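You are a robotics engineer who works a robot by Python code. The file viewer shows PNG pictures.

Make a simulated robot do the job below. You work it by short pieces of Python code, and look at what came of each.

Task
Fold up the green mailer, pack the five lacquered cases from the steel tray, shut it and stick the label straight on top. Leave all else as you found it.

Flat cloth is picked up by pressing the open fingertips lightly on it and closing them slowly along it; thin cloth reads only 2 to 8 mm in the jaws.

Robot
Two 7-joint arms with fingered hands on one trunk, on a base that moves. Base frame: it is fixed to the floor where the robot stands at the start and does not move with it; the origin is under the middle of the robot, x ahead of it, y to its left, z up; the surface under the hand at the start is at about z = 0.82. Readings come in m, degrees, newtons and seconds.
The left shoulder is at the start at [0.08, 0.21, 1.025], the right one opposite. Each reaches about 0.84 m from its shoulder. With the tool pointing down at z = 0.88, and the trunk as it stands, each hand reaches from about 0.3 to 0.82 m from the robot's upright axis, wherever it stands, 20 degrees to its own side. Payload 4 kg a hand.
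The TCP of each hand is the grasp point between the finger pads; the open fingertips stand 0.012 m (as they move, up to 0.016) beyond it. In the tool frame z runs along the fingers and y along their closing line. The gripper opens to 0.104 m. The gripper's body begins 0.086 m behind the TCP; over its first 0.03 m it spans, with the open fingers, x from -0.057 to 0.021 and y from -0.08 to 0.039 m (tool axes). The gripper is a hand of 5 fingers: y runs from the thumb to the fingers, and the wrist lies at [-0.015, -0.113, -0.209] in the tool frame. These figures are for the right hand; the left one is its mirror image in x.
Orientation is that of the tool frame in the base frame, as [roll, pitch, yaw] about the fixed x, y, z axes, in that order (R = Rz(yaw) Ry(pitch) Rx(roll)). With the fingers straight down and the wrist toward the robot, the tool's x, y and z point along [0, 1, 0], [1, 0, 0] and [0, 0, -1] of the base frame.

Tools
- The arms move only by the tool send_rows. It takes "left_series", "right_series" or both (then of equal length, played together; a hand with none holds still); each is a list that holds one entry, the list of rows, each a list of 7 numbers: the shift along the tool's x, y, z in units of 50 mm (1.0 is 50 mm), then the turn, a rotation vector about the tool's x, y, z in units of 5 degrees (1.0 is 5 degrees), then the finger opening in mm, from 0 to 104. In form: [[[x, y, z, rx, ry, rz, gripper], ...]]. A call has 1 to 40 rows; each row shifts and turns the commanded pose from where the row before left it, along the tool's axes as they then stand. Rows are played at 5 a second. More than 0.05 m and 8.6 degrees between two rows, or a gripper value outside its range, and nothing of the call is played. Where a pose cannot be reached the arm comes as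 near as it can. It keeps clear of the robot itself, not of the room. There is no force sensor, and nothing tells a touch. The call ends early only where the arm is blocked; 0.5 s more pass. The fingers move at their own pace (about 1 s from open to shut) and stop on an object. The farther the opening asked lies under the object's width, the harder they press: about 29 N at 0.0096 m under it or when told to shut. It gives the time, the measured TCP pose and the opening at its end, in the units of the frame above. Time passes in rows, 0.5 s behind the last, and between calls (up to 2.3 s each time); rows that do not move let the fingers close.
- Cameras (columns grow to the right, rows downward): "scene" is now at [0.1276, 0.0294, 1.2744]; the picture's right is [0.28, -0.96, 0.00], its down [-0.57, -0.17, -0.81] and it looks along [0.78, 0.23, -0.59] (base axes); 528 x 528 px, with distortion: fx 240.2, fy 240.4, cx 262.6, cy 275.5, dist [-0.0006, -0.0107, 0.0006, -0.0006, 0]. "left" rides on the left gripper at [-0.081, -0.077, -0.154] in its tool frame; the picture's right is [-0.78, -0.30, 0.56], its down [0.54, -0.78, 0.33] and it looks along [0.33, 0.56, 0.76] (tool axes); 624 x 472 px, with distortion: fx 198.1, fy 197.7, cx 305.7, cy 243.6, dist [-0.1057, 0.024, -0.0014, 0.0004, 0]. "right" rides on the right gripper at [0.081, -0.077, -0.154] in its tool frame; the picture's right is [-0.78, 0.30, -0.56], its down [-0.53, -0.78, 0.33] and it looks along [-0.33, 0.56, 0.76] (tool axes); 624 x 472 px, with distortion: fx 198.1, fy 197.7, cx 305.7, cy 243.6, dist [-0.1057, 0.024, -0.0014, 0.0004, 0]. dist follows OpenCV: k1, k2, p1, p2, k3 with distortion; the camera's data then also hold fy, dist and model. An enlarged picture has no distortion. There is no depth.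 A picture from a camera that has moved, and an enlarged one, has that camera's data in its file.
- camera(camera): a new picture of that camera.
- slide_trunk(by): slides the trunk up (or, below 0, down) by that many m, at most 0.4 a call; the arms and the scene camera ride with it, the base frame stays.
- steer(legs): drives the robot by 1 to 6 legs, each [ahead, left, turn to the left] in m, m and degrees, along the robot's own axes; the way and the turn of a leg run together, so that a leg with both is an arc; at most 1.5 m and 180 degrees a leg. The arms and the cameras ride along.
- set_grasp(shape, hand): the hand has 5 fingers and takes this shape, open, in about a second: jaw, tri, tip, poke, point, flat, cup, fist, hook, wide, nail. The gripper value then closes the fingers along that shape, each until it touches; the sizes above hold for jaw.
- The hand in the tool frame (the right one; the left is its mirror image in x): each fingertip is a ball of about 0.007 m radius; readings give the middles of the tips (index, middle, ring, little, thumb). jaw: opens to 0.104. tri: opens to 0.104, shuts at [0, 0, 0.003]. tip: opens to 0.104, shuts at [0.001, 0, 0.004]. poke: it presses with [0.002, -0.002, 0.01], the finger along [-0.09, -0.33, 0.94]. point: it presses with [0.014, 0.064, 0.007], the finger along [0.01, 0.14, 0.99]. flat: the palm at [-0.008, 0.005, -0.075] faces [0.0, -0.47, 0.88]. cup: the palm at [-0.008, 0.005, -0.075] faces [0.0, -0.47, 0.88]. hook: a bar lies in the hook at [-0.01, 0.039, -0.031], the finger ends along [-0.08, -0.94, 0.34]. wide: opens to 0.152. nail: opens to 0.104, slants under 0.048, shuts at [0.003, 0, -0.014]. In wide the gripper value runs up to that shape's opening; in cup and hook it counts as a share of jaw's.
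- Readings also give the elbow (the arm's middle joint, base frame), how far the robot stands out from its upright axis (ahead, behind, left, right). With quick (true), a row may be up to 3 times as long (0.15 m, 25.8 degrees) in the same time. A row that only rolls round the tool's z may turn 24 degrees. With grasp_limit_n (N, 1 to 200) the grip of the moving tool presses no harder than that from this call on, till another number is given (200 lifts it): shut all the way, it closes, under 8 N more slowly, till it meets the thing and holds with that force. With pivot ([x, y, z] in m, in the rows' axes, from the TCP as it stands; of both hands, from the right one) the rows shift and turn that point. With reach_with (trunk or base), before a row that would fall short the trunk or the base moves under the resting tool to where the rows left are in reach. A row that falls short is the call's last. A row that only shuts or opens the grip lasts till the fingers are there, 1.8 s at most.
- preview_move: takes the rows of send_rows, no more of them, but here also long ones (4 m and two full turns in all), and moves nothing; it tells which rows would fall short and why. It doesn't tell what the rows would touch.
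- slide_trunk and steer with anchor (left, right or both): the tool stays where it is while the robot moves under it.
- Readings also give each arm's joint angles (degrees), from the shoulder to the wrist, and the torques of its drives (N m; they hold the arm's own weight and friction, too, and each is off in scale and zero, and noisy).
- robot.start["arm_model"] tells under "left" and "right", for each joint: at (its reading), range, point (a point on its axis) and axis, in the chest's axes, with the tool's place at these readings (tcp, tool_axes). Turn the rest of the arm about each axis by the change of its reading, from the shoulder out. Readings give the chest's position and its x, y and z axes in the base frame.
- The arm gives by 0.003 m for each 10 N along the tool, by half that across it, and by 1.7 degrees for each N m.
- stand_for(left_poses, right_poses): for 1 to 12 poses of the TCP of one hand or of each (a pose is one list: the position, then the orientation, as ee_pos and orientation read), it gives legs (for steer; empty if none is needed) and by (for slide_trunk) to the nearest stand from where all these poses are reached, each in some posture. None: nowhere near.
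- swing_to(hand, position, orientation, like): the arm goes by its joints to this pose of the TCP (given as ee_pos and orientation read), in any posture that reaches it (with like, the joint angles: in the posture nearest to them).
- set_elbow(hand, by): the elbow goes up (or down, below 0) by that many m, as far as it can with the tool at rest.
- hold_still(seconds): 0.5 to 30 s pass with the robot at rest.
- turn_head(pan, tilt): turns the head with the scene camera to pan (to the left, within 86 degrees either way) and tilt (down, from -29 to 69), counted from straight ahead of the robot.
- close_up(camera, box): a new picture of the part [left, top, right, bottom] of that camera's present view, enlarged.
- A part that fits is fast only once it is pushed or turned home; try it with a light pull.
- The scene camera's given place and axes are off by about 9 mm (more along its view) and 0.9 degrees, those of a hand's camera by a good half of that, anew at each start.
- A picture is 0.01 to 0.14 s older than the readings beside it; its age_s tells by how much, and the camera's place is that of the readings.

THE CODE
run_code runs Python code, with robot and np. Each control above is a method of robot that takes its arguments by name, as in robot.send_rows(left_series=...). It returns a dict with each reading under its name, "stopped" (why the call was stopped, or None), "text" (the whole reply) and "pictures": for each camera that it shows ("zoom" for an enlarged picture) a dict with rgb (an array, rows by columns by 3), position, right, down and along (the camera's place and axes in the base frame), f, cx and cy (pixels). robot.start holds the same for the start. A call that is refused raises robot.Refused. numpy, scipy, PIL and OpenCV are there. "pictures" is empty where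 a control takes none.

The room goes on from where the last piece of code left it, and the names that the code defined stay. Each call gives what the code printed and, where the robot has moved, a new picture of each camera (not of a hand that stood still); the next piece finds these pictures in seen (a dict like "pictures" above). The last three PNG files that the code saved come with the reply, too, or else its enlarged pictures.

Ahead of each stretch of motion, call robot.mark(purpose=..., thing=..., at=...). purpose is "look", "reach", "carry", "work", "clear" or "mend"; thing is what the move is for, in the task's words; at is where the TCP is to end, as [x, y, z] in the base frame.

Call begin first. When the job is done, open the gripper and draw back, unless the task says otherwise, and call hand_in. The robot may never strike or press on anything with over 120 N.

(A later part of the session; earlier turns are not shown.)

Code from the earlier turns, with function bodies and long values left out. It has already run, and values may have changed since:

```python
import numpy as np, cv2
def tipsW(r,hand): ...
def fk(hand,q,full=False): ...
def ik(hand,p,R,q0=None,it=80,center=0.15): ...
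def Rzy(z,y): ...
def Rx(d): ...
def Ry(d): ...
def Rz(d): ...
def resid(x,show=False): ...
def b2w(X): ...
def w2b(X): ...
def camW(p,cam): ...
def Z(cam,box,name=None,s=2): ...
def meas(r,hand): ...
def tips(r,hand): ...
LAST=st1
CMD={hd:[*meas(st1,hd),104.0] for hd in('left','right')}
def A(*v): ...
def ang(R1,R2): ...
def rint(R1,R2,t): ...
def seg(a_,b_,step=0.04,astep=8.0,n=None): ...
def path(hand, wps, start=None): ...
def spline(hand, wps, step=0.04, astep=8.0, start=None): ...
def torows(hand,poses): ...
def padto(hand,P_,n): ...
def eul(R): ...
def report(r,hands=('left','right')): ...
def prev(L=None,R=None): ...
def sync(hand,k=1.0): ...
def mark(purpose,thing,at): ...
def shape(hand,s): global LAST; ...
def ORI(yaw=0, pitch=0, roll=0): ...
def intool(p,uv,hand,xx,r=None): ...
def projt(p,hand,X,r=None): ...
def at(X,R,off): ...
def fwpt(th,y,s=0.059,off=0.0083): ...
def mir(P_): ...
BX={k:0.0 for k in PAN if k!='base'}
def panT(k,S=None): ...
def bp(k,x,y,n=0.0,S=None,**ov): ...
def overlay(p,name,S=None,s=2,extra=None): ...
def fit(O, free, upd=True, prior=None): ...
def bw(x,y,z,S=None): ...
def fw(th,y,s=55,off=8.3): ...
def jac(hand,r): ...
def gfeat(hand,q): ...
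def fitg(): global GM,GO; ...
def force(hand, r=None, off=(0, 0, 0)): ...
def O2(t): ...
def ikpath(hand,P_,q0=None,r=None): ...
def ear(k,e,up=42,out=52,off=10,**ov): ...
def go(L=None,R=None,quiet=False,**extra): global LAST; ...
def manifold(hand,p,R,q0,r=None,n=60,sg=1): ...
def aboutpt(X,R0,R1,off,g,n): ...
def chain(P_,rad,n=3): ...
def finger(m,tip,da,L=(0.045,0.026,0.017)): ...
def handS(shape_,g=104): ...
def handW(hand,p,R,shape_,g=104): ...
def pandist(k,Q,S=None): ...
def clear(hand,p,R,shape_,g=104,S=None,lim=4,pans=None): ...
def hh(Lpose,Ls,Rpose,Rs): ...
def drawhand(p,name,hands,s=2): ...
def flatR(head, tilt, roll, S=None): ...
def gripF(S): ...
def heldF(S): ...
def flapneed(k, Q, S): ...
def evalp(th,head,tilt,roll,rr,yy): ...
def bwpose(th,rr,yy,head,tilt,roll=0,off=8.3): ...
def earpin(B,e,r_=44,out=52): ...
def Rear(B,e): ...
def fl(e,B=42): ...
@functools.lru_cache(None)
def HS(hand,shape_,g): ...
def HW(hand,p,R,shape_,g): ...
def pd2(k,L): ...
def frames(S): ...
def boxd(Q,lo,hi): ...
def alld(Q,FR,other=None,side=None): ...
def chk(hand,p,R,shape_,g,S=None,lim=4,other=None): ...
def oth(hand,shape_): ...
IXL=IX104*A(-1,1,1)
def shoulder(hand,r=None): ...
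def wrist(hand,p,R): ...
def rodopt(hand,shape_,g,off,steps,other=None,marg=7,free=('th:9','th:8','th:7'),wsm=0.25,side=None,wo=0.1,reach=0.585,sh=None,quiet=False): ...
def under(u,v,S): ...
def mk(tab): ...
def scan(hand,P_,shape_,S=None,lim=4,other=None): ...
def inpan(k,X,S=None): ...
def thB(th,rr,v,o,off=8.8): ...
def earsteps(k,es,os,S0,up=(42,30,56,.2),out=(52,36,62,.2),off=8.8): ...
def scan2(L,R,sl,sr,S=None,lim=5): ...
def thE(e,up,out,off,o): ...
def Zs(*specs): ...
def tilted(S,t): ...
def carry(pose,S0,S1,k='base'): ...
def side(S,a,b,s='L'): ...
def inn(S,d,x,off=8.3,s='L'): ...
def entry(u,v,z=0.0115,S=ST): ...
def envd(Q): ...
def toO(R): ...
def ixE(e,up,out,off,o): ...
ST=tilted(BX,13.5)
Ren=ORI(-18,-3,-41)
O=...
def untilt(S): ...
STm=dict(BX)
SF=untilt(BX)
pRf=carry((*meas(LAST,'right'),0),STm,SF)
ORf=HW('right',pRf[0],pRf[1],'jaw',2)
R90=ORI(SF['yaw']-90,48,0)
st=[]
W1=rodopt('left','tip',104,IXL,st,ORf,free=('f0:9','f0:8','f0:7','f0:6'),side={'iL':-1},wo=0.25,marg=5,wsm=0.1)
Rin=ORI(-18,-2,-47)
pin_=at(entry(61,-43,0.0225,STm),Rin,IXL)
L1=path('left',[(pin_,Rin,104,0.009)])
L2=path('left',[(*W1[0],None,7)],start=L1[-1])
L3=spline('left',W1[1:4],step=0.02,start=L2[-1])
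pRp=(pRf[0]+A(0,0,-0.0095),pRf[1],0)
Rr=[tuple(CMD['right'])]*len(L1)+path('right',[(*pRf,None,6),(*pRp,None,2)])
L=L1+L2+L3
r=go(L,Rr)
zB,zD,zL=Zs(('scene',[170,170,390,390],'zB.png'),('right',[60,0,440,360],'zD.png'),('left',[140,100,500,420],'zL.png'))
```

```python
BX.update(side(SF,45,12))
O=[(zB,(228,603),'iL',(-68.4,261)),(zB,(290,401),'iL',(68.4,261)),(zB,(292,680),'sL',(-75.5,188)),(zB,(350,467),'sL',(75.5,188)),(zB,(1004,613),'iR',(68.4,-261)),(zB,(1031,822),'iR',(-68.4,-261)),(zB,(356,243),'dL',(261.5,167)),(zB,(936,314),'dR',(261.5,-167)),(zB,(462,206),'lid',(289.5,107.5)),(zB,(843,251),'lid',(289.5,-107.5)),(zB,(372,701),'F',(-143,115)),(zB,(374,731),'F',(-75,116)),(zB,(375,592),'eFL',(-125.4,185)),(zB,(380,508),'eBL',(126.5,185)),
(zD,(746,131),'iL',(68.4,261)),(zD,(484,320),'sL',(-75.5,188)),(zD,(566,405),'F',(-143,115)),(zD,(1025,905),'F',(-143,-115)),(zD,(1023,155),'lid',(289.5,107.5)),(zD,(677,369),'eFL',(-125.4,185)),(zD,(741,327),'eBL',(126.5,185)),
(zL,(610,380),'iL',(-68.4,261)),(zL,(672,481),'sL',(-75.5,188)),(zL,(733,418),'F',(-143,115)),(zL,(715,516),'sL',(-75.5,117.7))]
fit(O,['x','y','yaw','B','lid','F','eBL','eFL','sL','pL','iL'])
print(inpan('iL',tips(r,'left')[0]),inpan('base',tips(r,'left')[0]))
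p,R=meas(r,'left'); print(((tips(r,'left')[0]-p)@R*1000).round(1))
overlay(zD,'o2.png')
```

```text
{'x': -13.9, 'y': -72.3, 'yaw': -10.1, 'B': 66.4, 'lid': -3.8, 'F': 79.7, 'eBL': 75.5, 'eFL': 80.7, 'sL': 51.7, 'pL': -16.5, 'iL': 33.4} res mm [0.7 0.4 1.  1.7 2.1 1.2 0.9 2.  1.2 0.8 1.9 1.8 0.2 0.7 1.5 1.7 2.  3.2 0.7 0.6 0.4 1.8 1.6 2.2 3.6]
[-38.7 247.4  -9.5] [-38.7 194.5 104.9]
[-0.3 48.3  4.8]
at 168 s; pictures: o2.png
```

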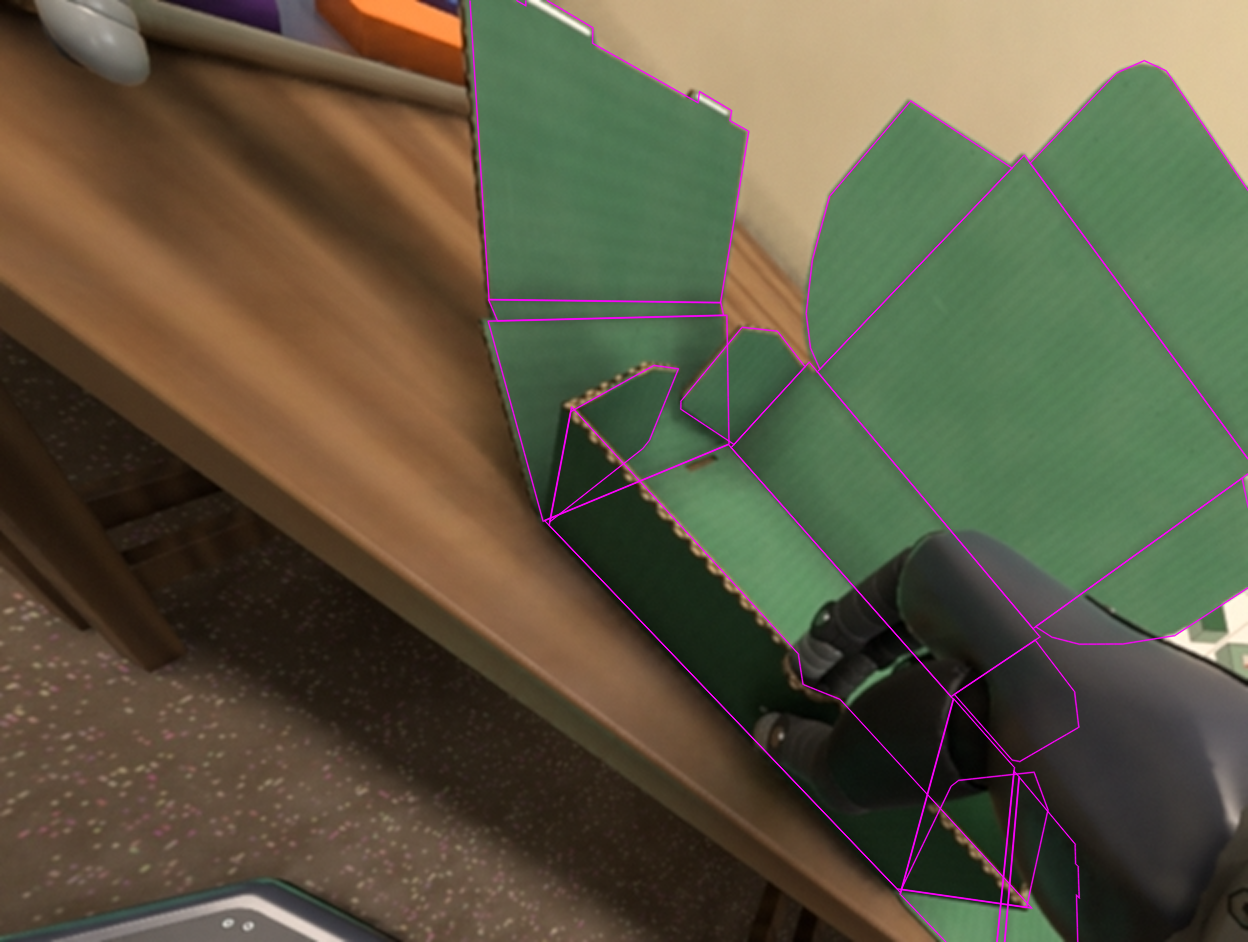

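```python
BX.update(sL=49,pL=10.5,iL=10.5); SF=dict(BX)
R90=ORI(SF['yaw']-90,46,0); Rc=CMD['left'][1]; W2=[]
for a,f_,d,x,b in[(64,.45,52,-32,14),(78,.8,51,-25,18),(90,1,49,-19,24)]:
    S=side(SF,a,b); S.update(eBL=max(76,a),eFL=max(81,a)); R=rint(Rc,R90,f_)
    p=at(inn(S,d,x,7),R,IXL-A(0,0.005,0)); W2.append((p,R,104)); print(a,p.round(3),chk('left',p,R,'tip',104,S,8,ORf))
L=spline('left',W2,step=0.016); print(len(L))
pRq=carry(tuple(CMD['right']),SF,dict(SF,F=89),'F'); pRq=(pRq[0]+0.0012*(Rz(SF['yaw'])@A(1,0,0)),pRq[1],0); print(pRq[0]-CMD['right'][0],toO(pRq[1]))
Rr=[tuple(CMD['right'])]*2+path('right',[(*pRq,None,len(L)-3)])
prev(L,Rr)
mark('work','left side wall of the green mailer',W2[-1][0])
r=go(L,Rr); print(force('left',off=IXL),force('right'))
zB,zD,zL=Zs(('scene',[170,170,390,390],'zB.png'),('right',[60,0,440,360],'zD.png'),('left',[140,100,500,420],'zL.png'))
```

```text
64 [-0.03   0.127  0.092] f0:9-iL -5
78 [-0.017  0.087  0.091] f0:9-iL -3
90 [-0.01   0.051  0.08 ] f0:9-iL -1
8
[ 0.0052 -0.0009  0.0009] (np.float64(8.019288741342296), np.float64(-1.3027717501853782), np.float64(3.451002915266739))
every row is in reach
left fingertips at the last pose, as now bent (base frame): [[0.785, 0.278, 0.935], [0.831, 0.337, 0.932], [0.849, 0.336, 0.936], [0.862, 0.334, 0.939], [0.825, 0.344, 0.858]]
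right fingertips at the last pose, as now bent (base frame): [[0.692, 0.232, 0.845], [0.683, 0.215, 0.845], [0.675, 0.201, 0.85], [0.676, 0.183, 0.859], [0.676, 0.228, 0.847]]
left p [-0.0103  0.0532  0.0821] err mm [-0.3  1.7  1.9] rot [-0.6 -0.1 -0.2] gap 0.0919 q [  41.   44.  -77.   58.  130.  -81. -104.] tq [-0.64, 9.66, 2.05, 3.15, 0.87, -0.58, -0.03]
right p [-0.0917 -0.0693  0.035 ] err mm [0.2 0.8 7.7] rot [ 0.  -0.4  0.1] gap 0.0 q [-86. -23.  49. 120.  -1. -73.  37.] tq [1.09, -1.19, 2.84, 0.64, -0.2, -0.29, -0.28]
[-1.7 -0.8 -1.6] [  4.4   0.7 -14.5]
at 173 s; pictures: scene, right, left, zB.png, zD.png, zL.png
```

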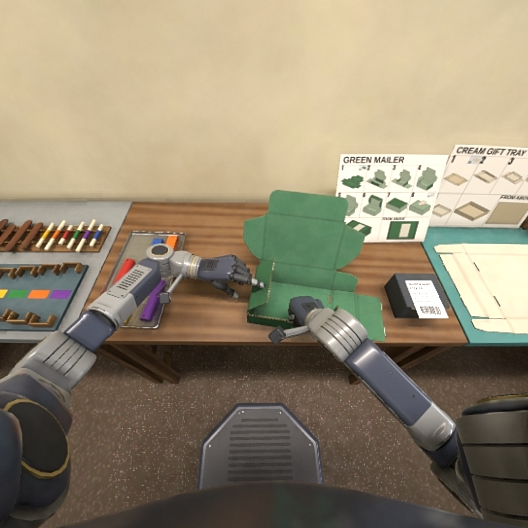

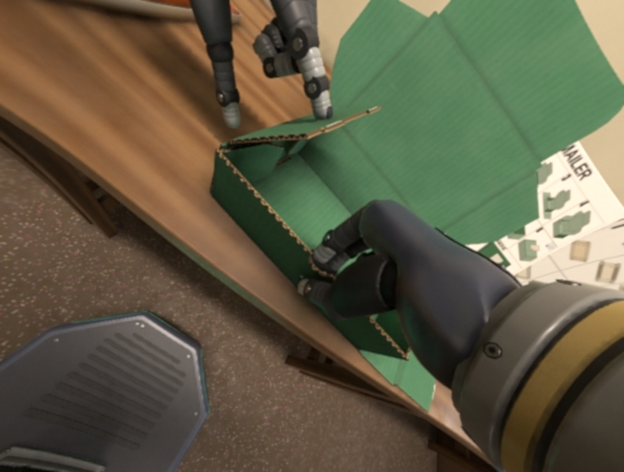

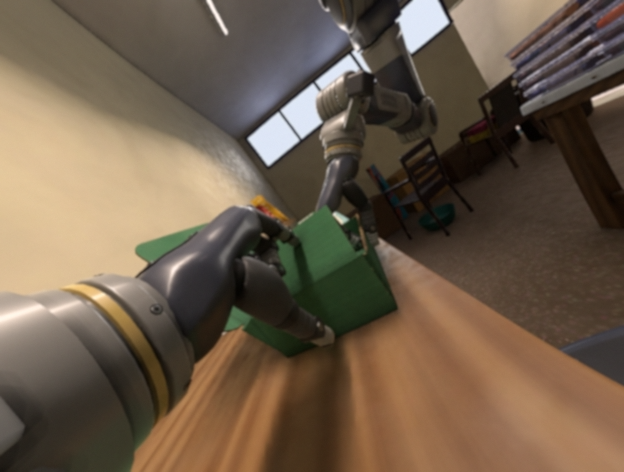

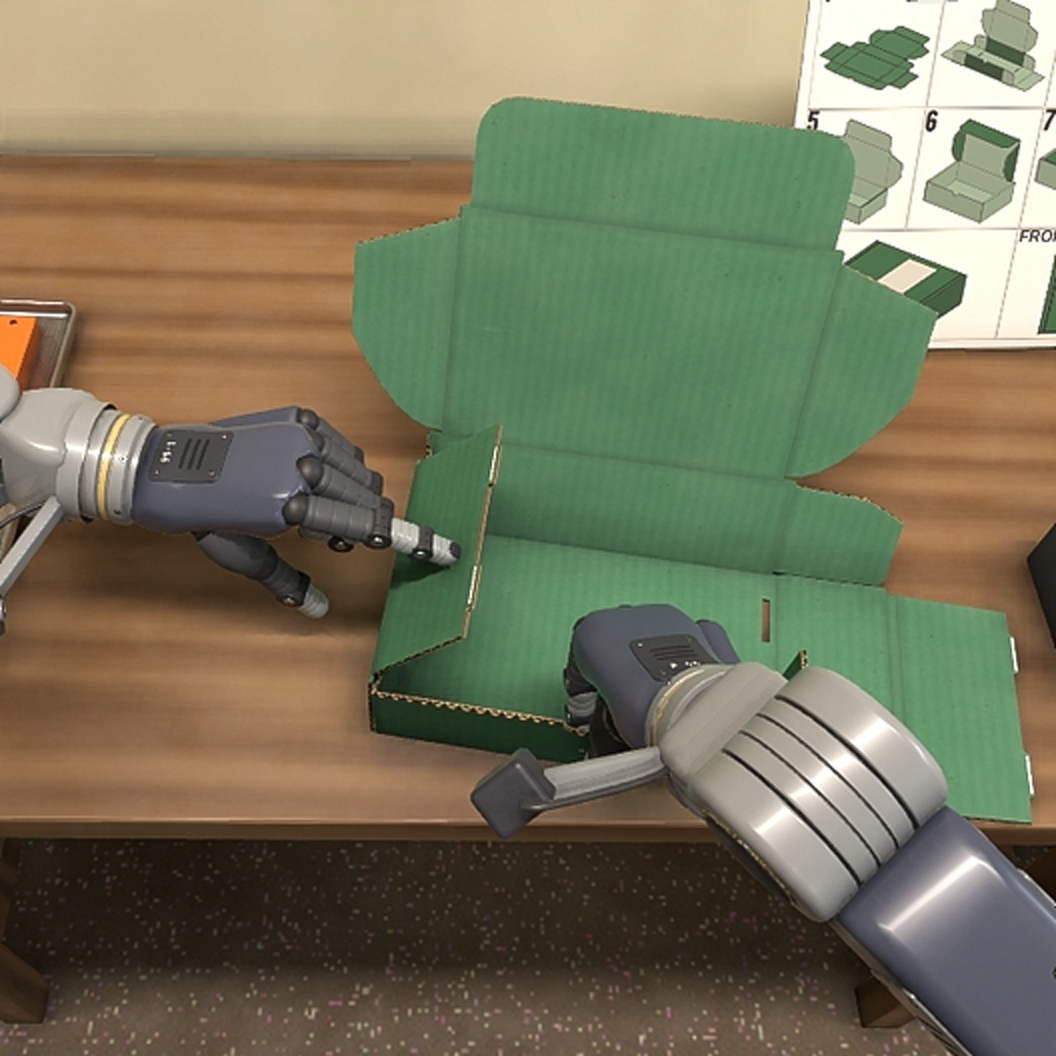

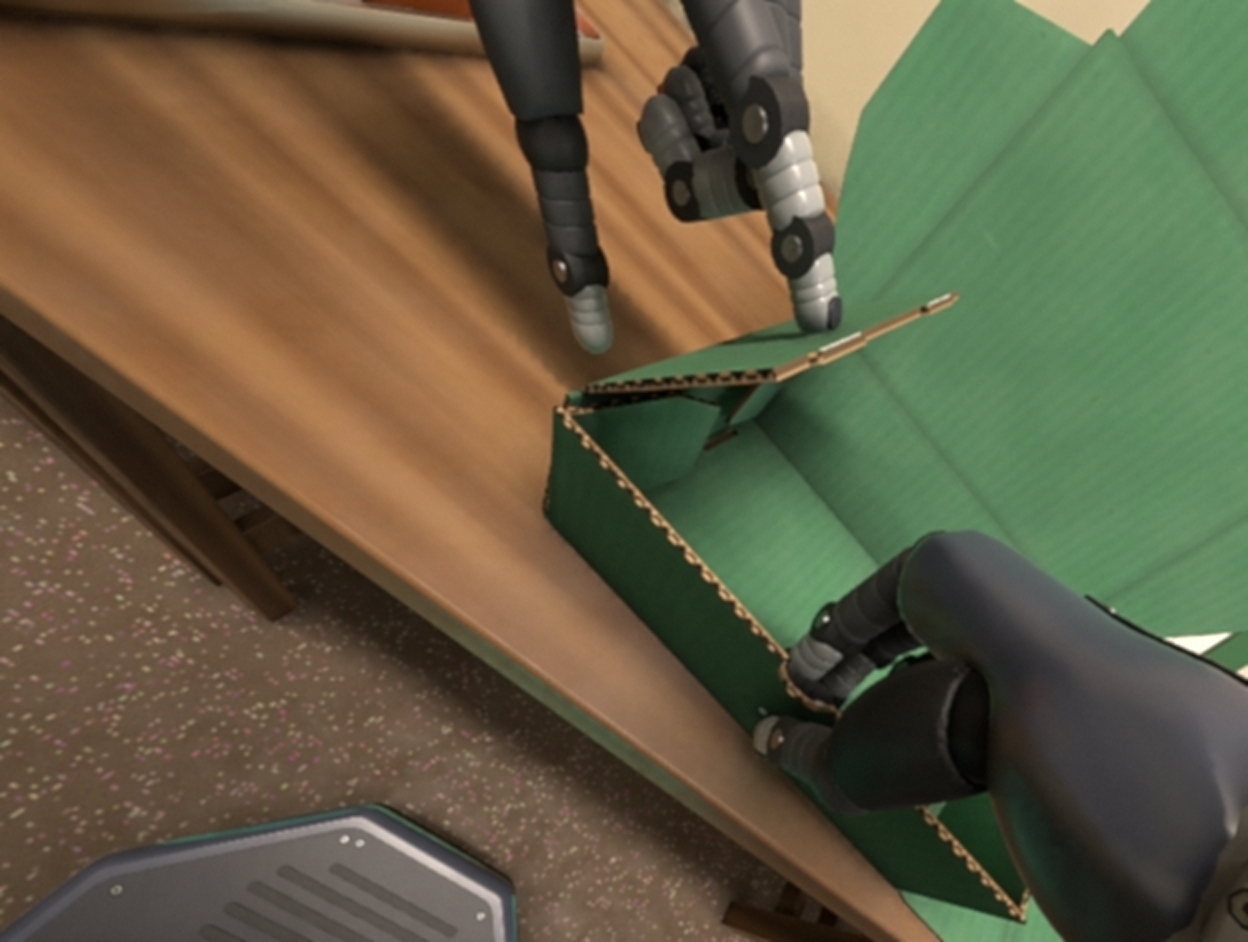

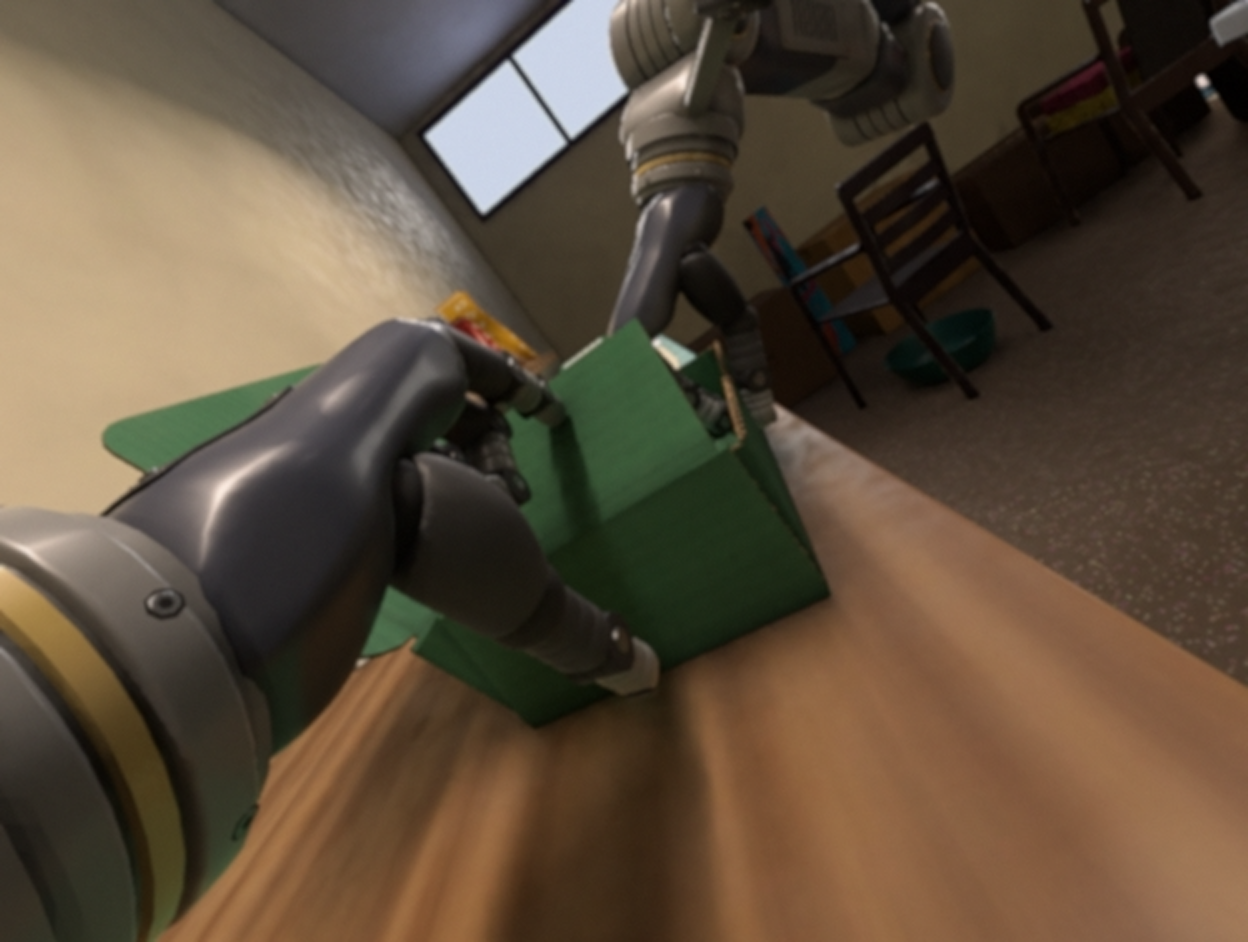

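```python
BX.update(sL=90,pL=24,iL=24,F=88,eFL=90,eBL=90)
O=[(zB,(465,637),'iL',(-68.4,261)),(zB,(501,425),'iL',(68.4,261)),(zB,(371,684),'sL',(-75.5,188)),(zB,(1004,613),'iR',(68.4,-261)),(zB,(1031,822),'iR',(-68.4,-261)),(zB,(356,243),'dL',(261.5,167)),(zB,(936,314),'dR',(261.5,-167)),(zB,(462,206),'lid',(289.5,107.5)),(zB,(374,691),'F',(-143,115)),(zB,(372,731),'F',(-75,116)),
(zD,(957,296),'iL',(68.4,261)),(zD,(777,376),'iL',(-68.4,261)),(zD,(585,389),'iL',(-71.8,194)),(zD,(562,408),'F',(-143,115)),(zD,(1024,918),'F',(-143,-115)),(zD,(1111,30),'lid',(289.5,107.5)),(zD,(720,405),'eFL',(-125.4,185)),
(zL,(636,320),'iL',(-68.4,261)),(zL,(731,450),'sL',(-75.5,188)),(zL,(830,595),'sL',(-75.5,117.7)),(zL,(535,727),'sL',(75.5,117.7))]
fit(O,['x','y','yaw','B','F','eFL','sL','iL'])
print(inpan('iL',tips(r,'left')[0]),inpan('base',tips(r,'left')[0]),inpan('base',tips(r,'left')[4]))
overlay(zD,'o2.png'); overlay(zL,'o3.png')
```

```text
{'x': -14.2, 'y': -72.7, 'yaw': -10.1, 'B': 66.7, 'F': 85.3, 'eFL': 100.3, 'sL': 90.3, 'iL': 19.8} res mm [0.3 0.8 0.9 2.4 1.9 0.8 2.  0.4 1.2 3.6 0.7 1.  2.3 1.2 2.1 2.3 1.5 1.  2.3 0.6 3. ]
[-18.2 242.7  -6.7] [-18.2  85.9 115.4] [-18.4 163.5  35.7]
at 173 s; pictures: o2.png, o3.png
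```

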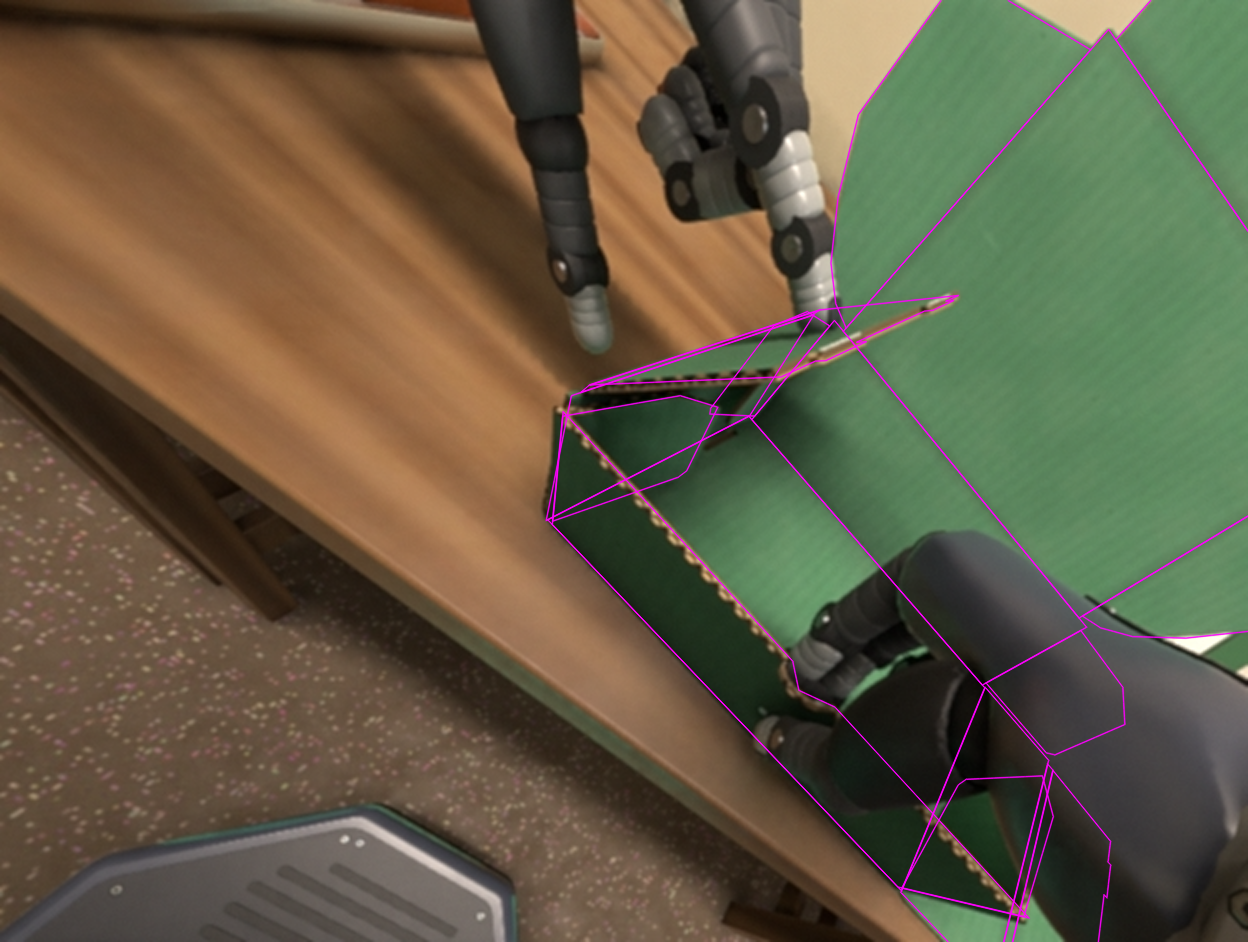

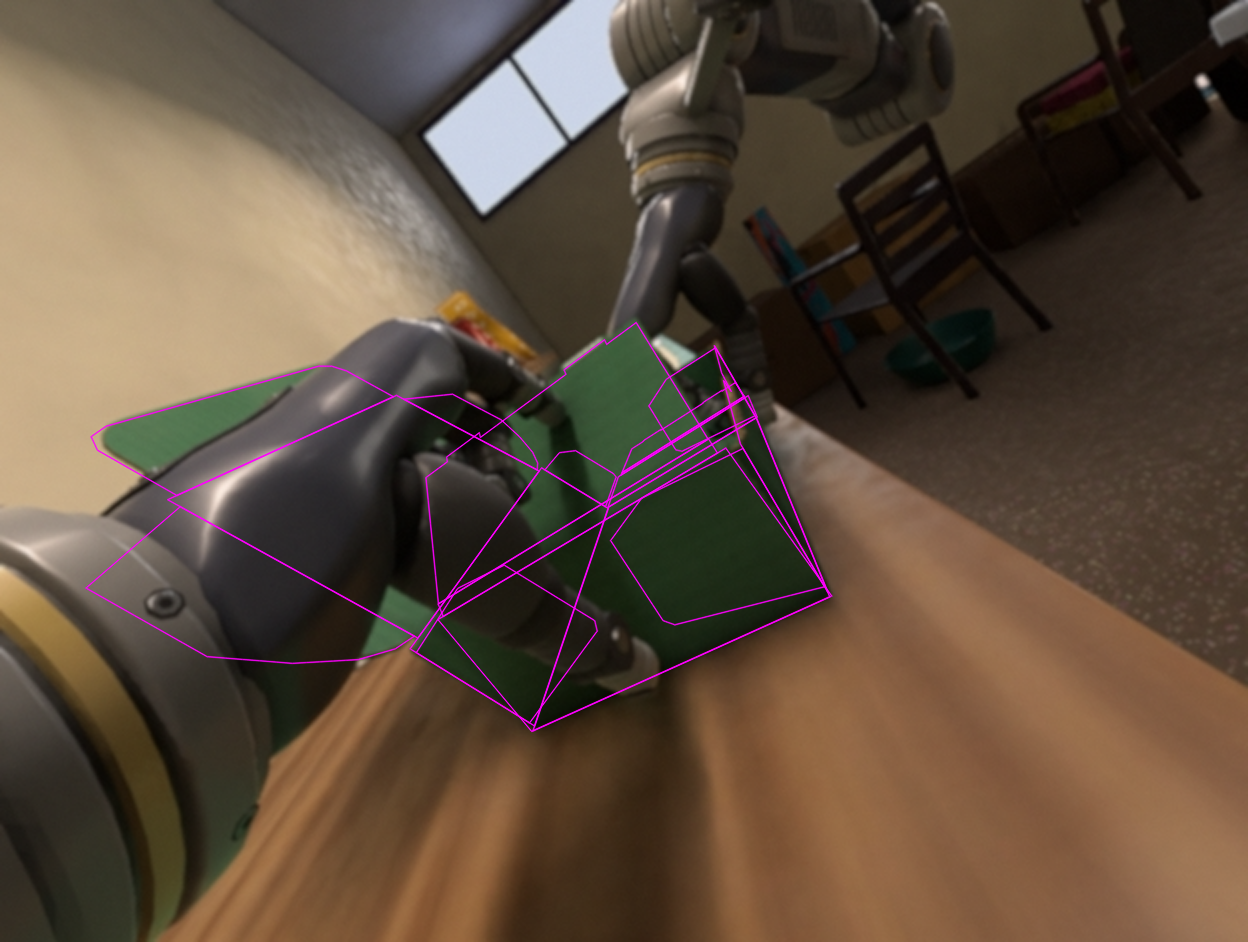

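```python
def jawpose(Fyz,Tyz,x,S=None,s='L',g=None,pitch=None):
    S=S or BX; sg=1 if s=='L' else -1
    F_=A(*Fyz); T_=A(*Tyz); D=np.linalg.norm(F_-T_); p=np.degrees(np.arctan2(F_[1]-T_[1],T_[0]-F_[0])) if pitch is None else pitch
    R=ORI(S['yaw']-90*sg,p,0); M=(F_+T_)/2
    return (at(bw(x/1000,sg*M[0]/1000,M[1]/1000,S),R,A(0,-0.0005,0.003)),R,float(np.clip(D-15,0,104)) if g is None else g)
ROLL=[(70,(70,99.8),(145,34)),(95,(63.5,78),(131,36)),(120,(67.5,56.2),(127,38)),(145,(80.5,40),(127,38)),(165,(94.5,35),(127,35))]
W3=[]
for be,F_,T_ in ROLL:
    w=jawpose(F_,T_,-15); W3.append(w); S=side(BX,90,be/2); print(be,w[0].round(3),np.round(toO(w[1])),round(w[2]),chk('left',w[0],w[1],'jaw',w[2],S,7,oth('right','jaw')))
mark('work','left inner wall of the green mailer',W3[-1][0])
shape('left','jaw')
L=spline('left',W3[:3],step=0.009,astep=4); print(len(L))
r=go(L); print(force('left'),force('right')); print([inpan('base',t) for t in tips(r,'left')])
zB,zD,zL=Zs(('scene',[190,200,350,360],'zB.png'),('right',[160,60,400,300],'zD.png'),('left',[200,120,460,400],'zL.png'))
```

```text
70 [-0.01   0.037  0.069] [-100.   41.    0.] 85 f1:9-iL -3
95 [-0.012  0.027  0.06 ] [-100.   32.    0.] 64 th:9-sL 5 f1:9-iL -3
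120 [-0.012  0.026  0.05 ] [-100.   17.    0.] 47 th:9-sL 1 th:5-pL 4 f1:9-iL -3
145 [-0.011  0.032  0.042] [-100.    2.    0.] 32 th:5-sL -1 th:5-pL -0 f1:9-iL -2
165 [-0.01   0.038  0.038] [-100.   -0.    0.] 18 f1:9-eFL 1 th:4-sL 1 th:4-pL 1 f1:9-iL -2
left jaw 0.0931 [[-0.0052, 0.0586, 0.0039], [0.012, 0.0515, 0.0043], [0.0265, 0.0506, 0.0017], [0.0451, 0.0476, -0.0146], [-0.0003, -0.0603, 0.0027]]
9
left p [-0.012   0.0251  0.0763] err mm [-0.1 -1.  26.2] rot [-5.3  0.2  0. ] gap 0.0602 q [ 38.  55. -87.  74. 114. -63. -82.] tq [-2.01, 3.05, -9.07, -6.34, -6.23, -0.12, -0.58]
[  1.4  -5.2 -44.3] [ -2.1   2.2 -11.4]
[array([-21.8,  56.3,  85.6]), array([-4.9, 54.4, 88.4]), array([11.7, 65.9, 87. ]), array([27.8, 69.4, 98.6]), array([-14.9, 124.8,  59.4])]
at 177 s; pictures: scene, left, zB.png, zD.png, zL.png
```

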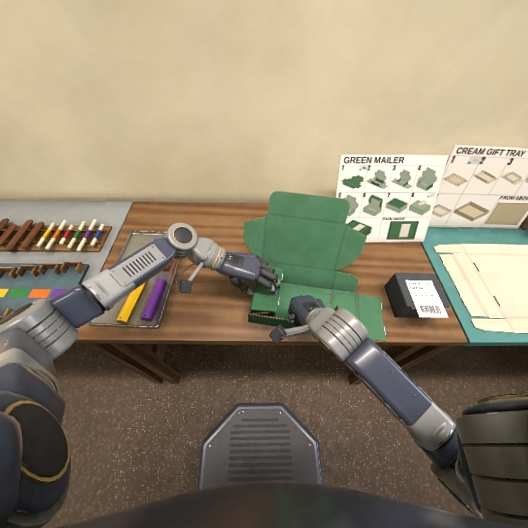

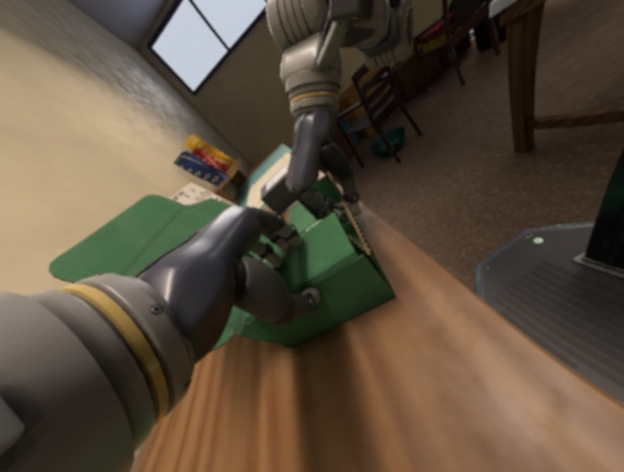

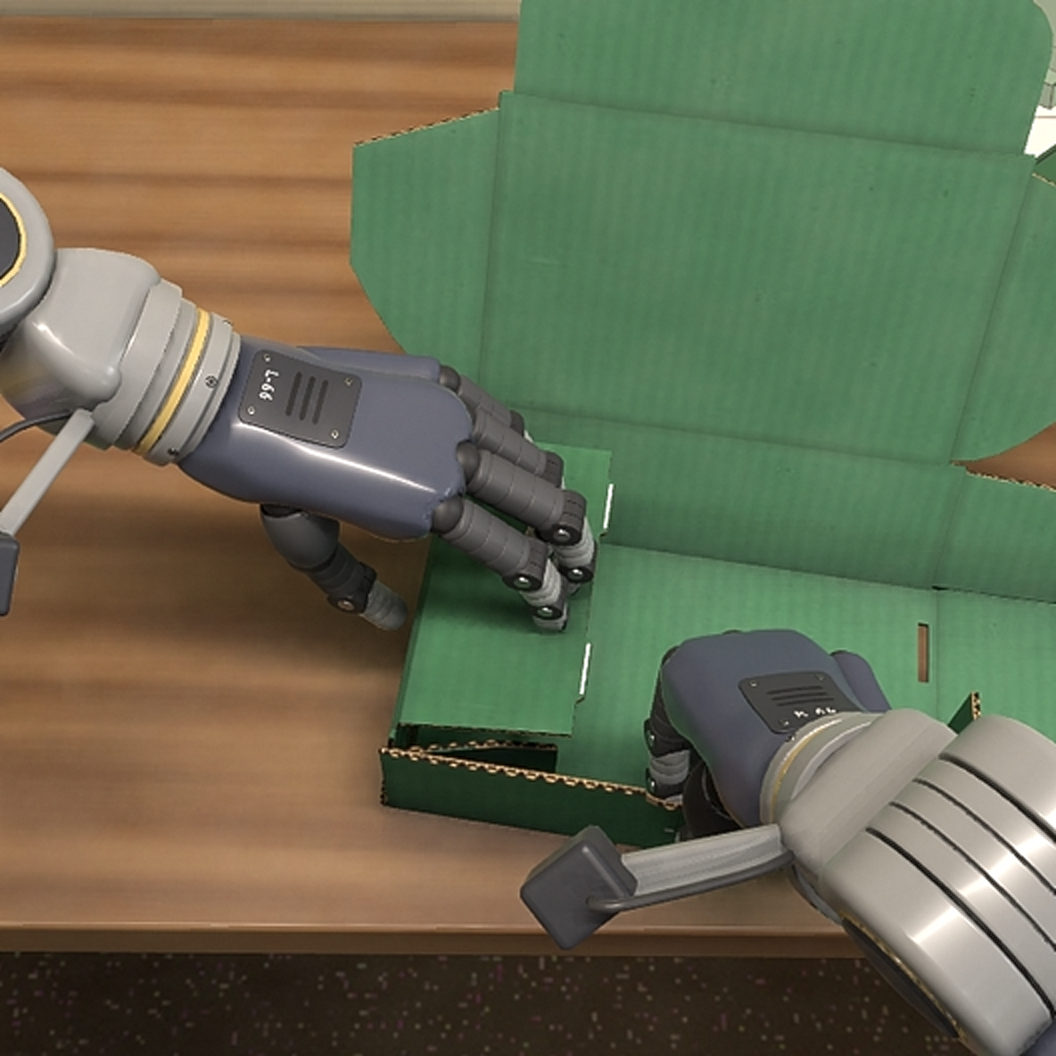

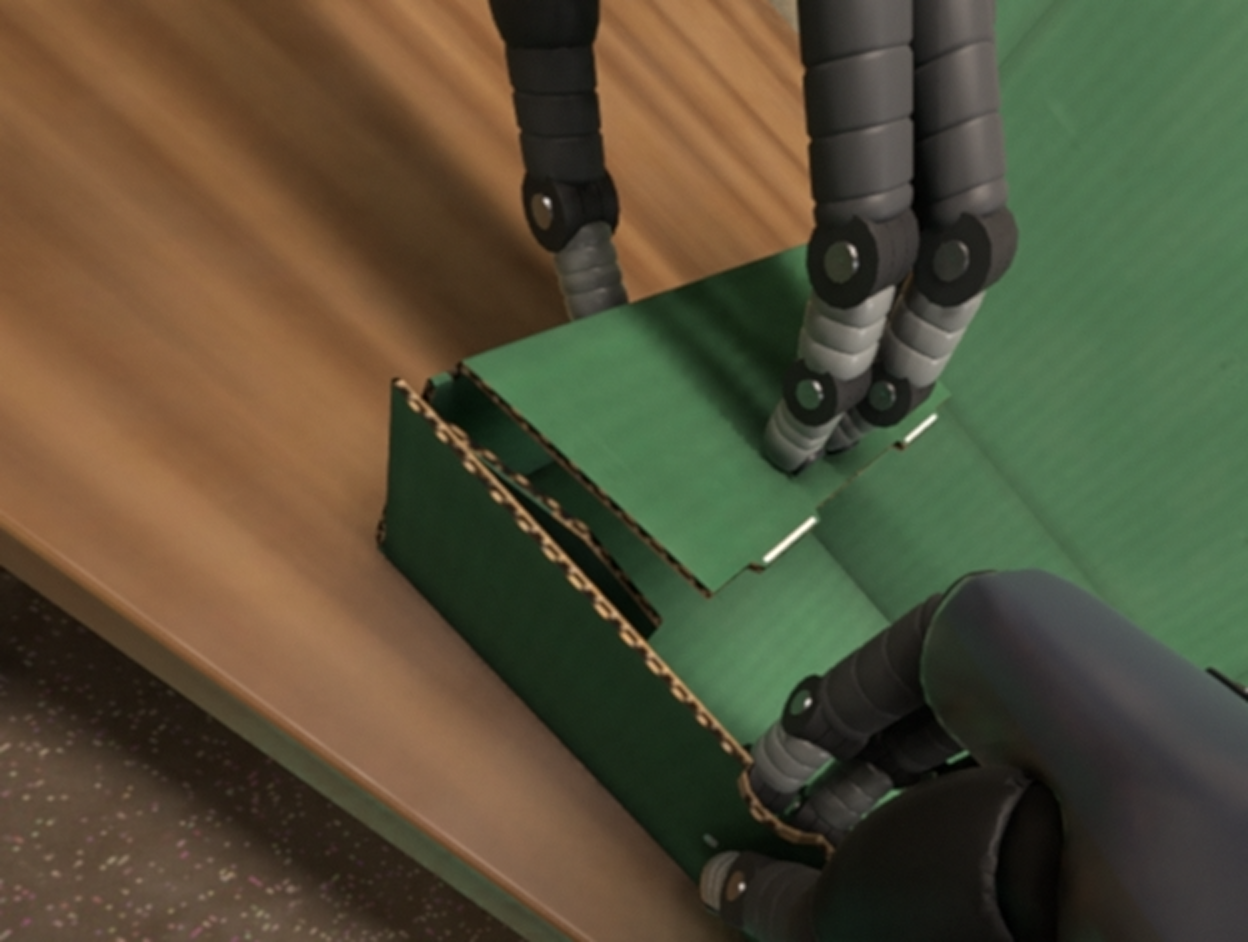

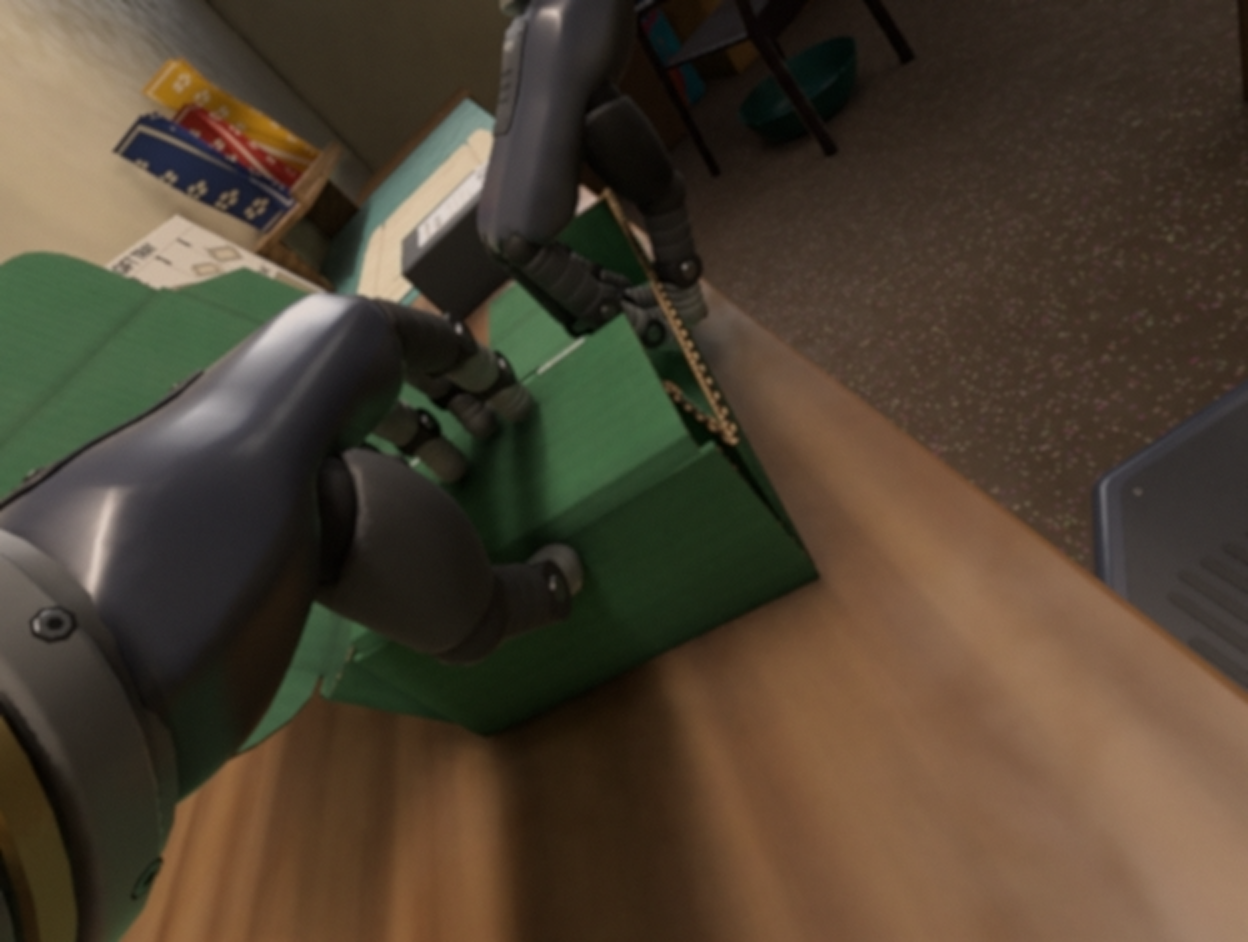

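```python
BX.update(sL=93,pL=45,iL=40,F=82,eFL=145,eBL=100)
O=[(zB,(573,736),'iL',(-68.4,261)),(zB,(611,451),'iL',(68.4,261)),(zB,(398,727),'iL',(-71.8,194)),(zB,(355,147),'dL',(261.5,167)),(zB,(501,91),'lid',(289.5,107.5)),(zB,(953,463),'B',(144.5,-110)),(zB,(382,749),'F',(-143,115)),(zB,(385,803),'F',(-75,116)),(zB,(557,747),'eFL',(-125.4,185)),(zB,(936,588),'base',(74.7,-116)),
(zD,(950,393),'iL',(68.4,261)),(zD,(710,594),'iL',(-68.4,261)),(zD,(461,366),'iL',(-71.8,194)),(zD,(396,380),'F',(-143,115)),(zD,(380,543),'sL',(-75.5,117.7)),(zD,(659,622),'eFL',(-125.4,185)),(zD,(428,383),'sL',(-75.5,188)),
(zL,(625,315),'iL',(-68.4,261)),(zL,(716,443),'sL',(-75.5,188)),(zL,(818,577),'sL',(-75.5,117.7)),(zL,(487,737),'sL',(75.5,117.7)),(zL,(735,441),'F',(-143,115)),(zL,(355,657),'sL',(75.5,188)),(zL,(320,692),'B',(144.5,115))]
fit(O,['x','y','yaw','B','lid','F','eFL','sL','pL','iL'])
overlay(zD,'o2.png'); overlay(zL,'o3.png')
zE=Z('left',[220,260,340,380],'zE.png')
print(inpan('F',meas(r,'right')[0]),[inpan('F',t) for t in tips(r,'right')])
```

```text
{'x': -14.5, 'y': -72.2, 'yaw': -10.3, 'B': 68.6, 'lid': -0.7, 'F': 84.7, 'eFL': 163.9, 'sL': 94.5, 'pL': 23.6, 'iL': 56.4} res mm [1.  1.  1.  1.4 0.5 1.7 1.2 2.  0.5 2.7 0.7 1.3 0.7 1.1 2.5 0.6 1.8 0.7 1.4 1.1 1.6 1.3 0.6 1.8]
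[-109.3  -11.7    1.2] [array([-106.4,   -3.8,    2.8]), array([-104.9,  -19.9,    4.9]), array([-109.7,  -38.5,    4.4]), array([-117.6,  -52.9,   16.6]), array([-107.5,  -14.6,   -8. ])]
at 177 s; pictures: o2.png, o3.png, zE.png
```

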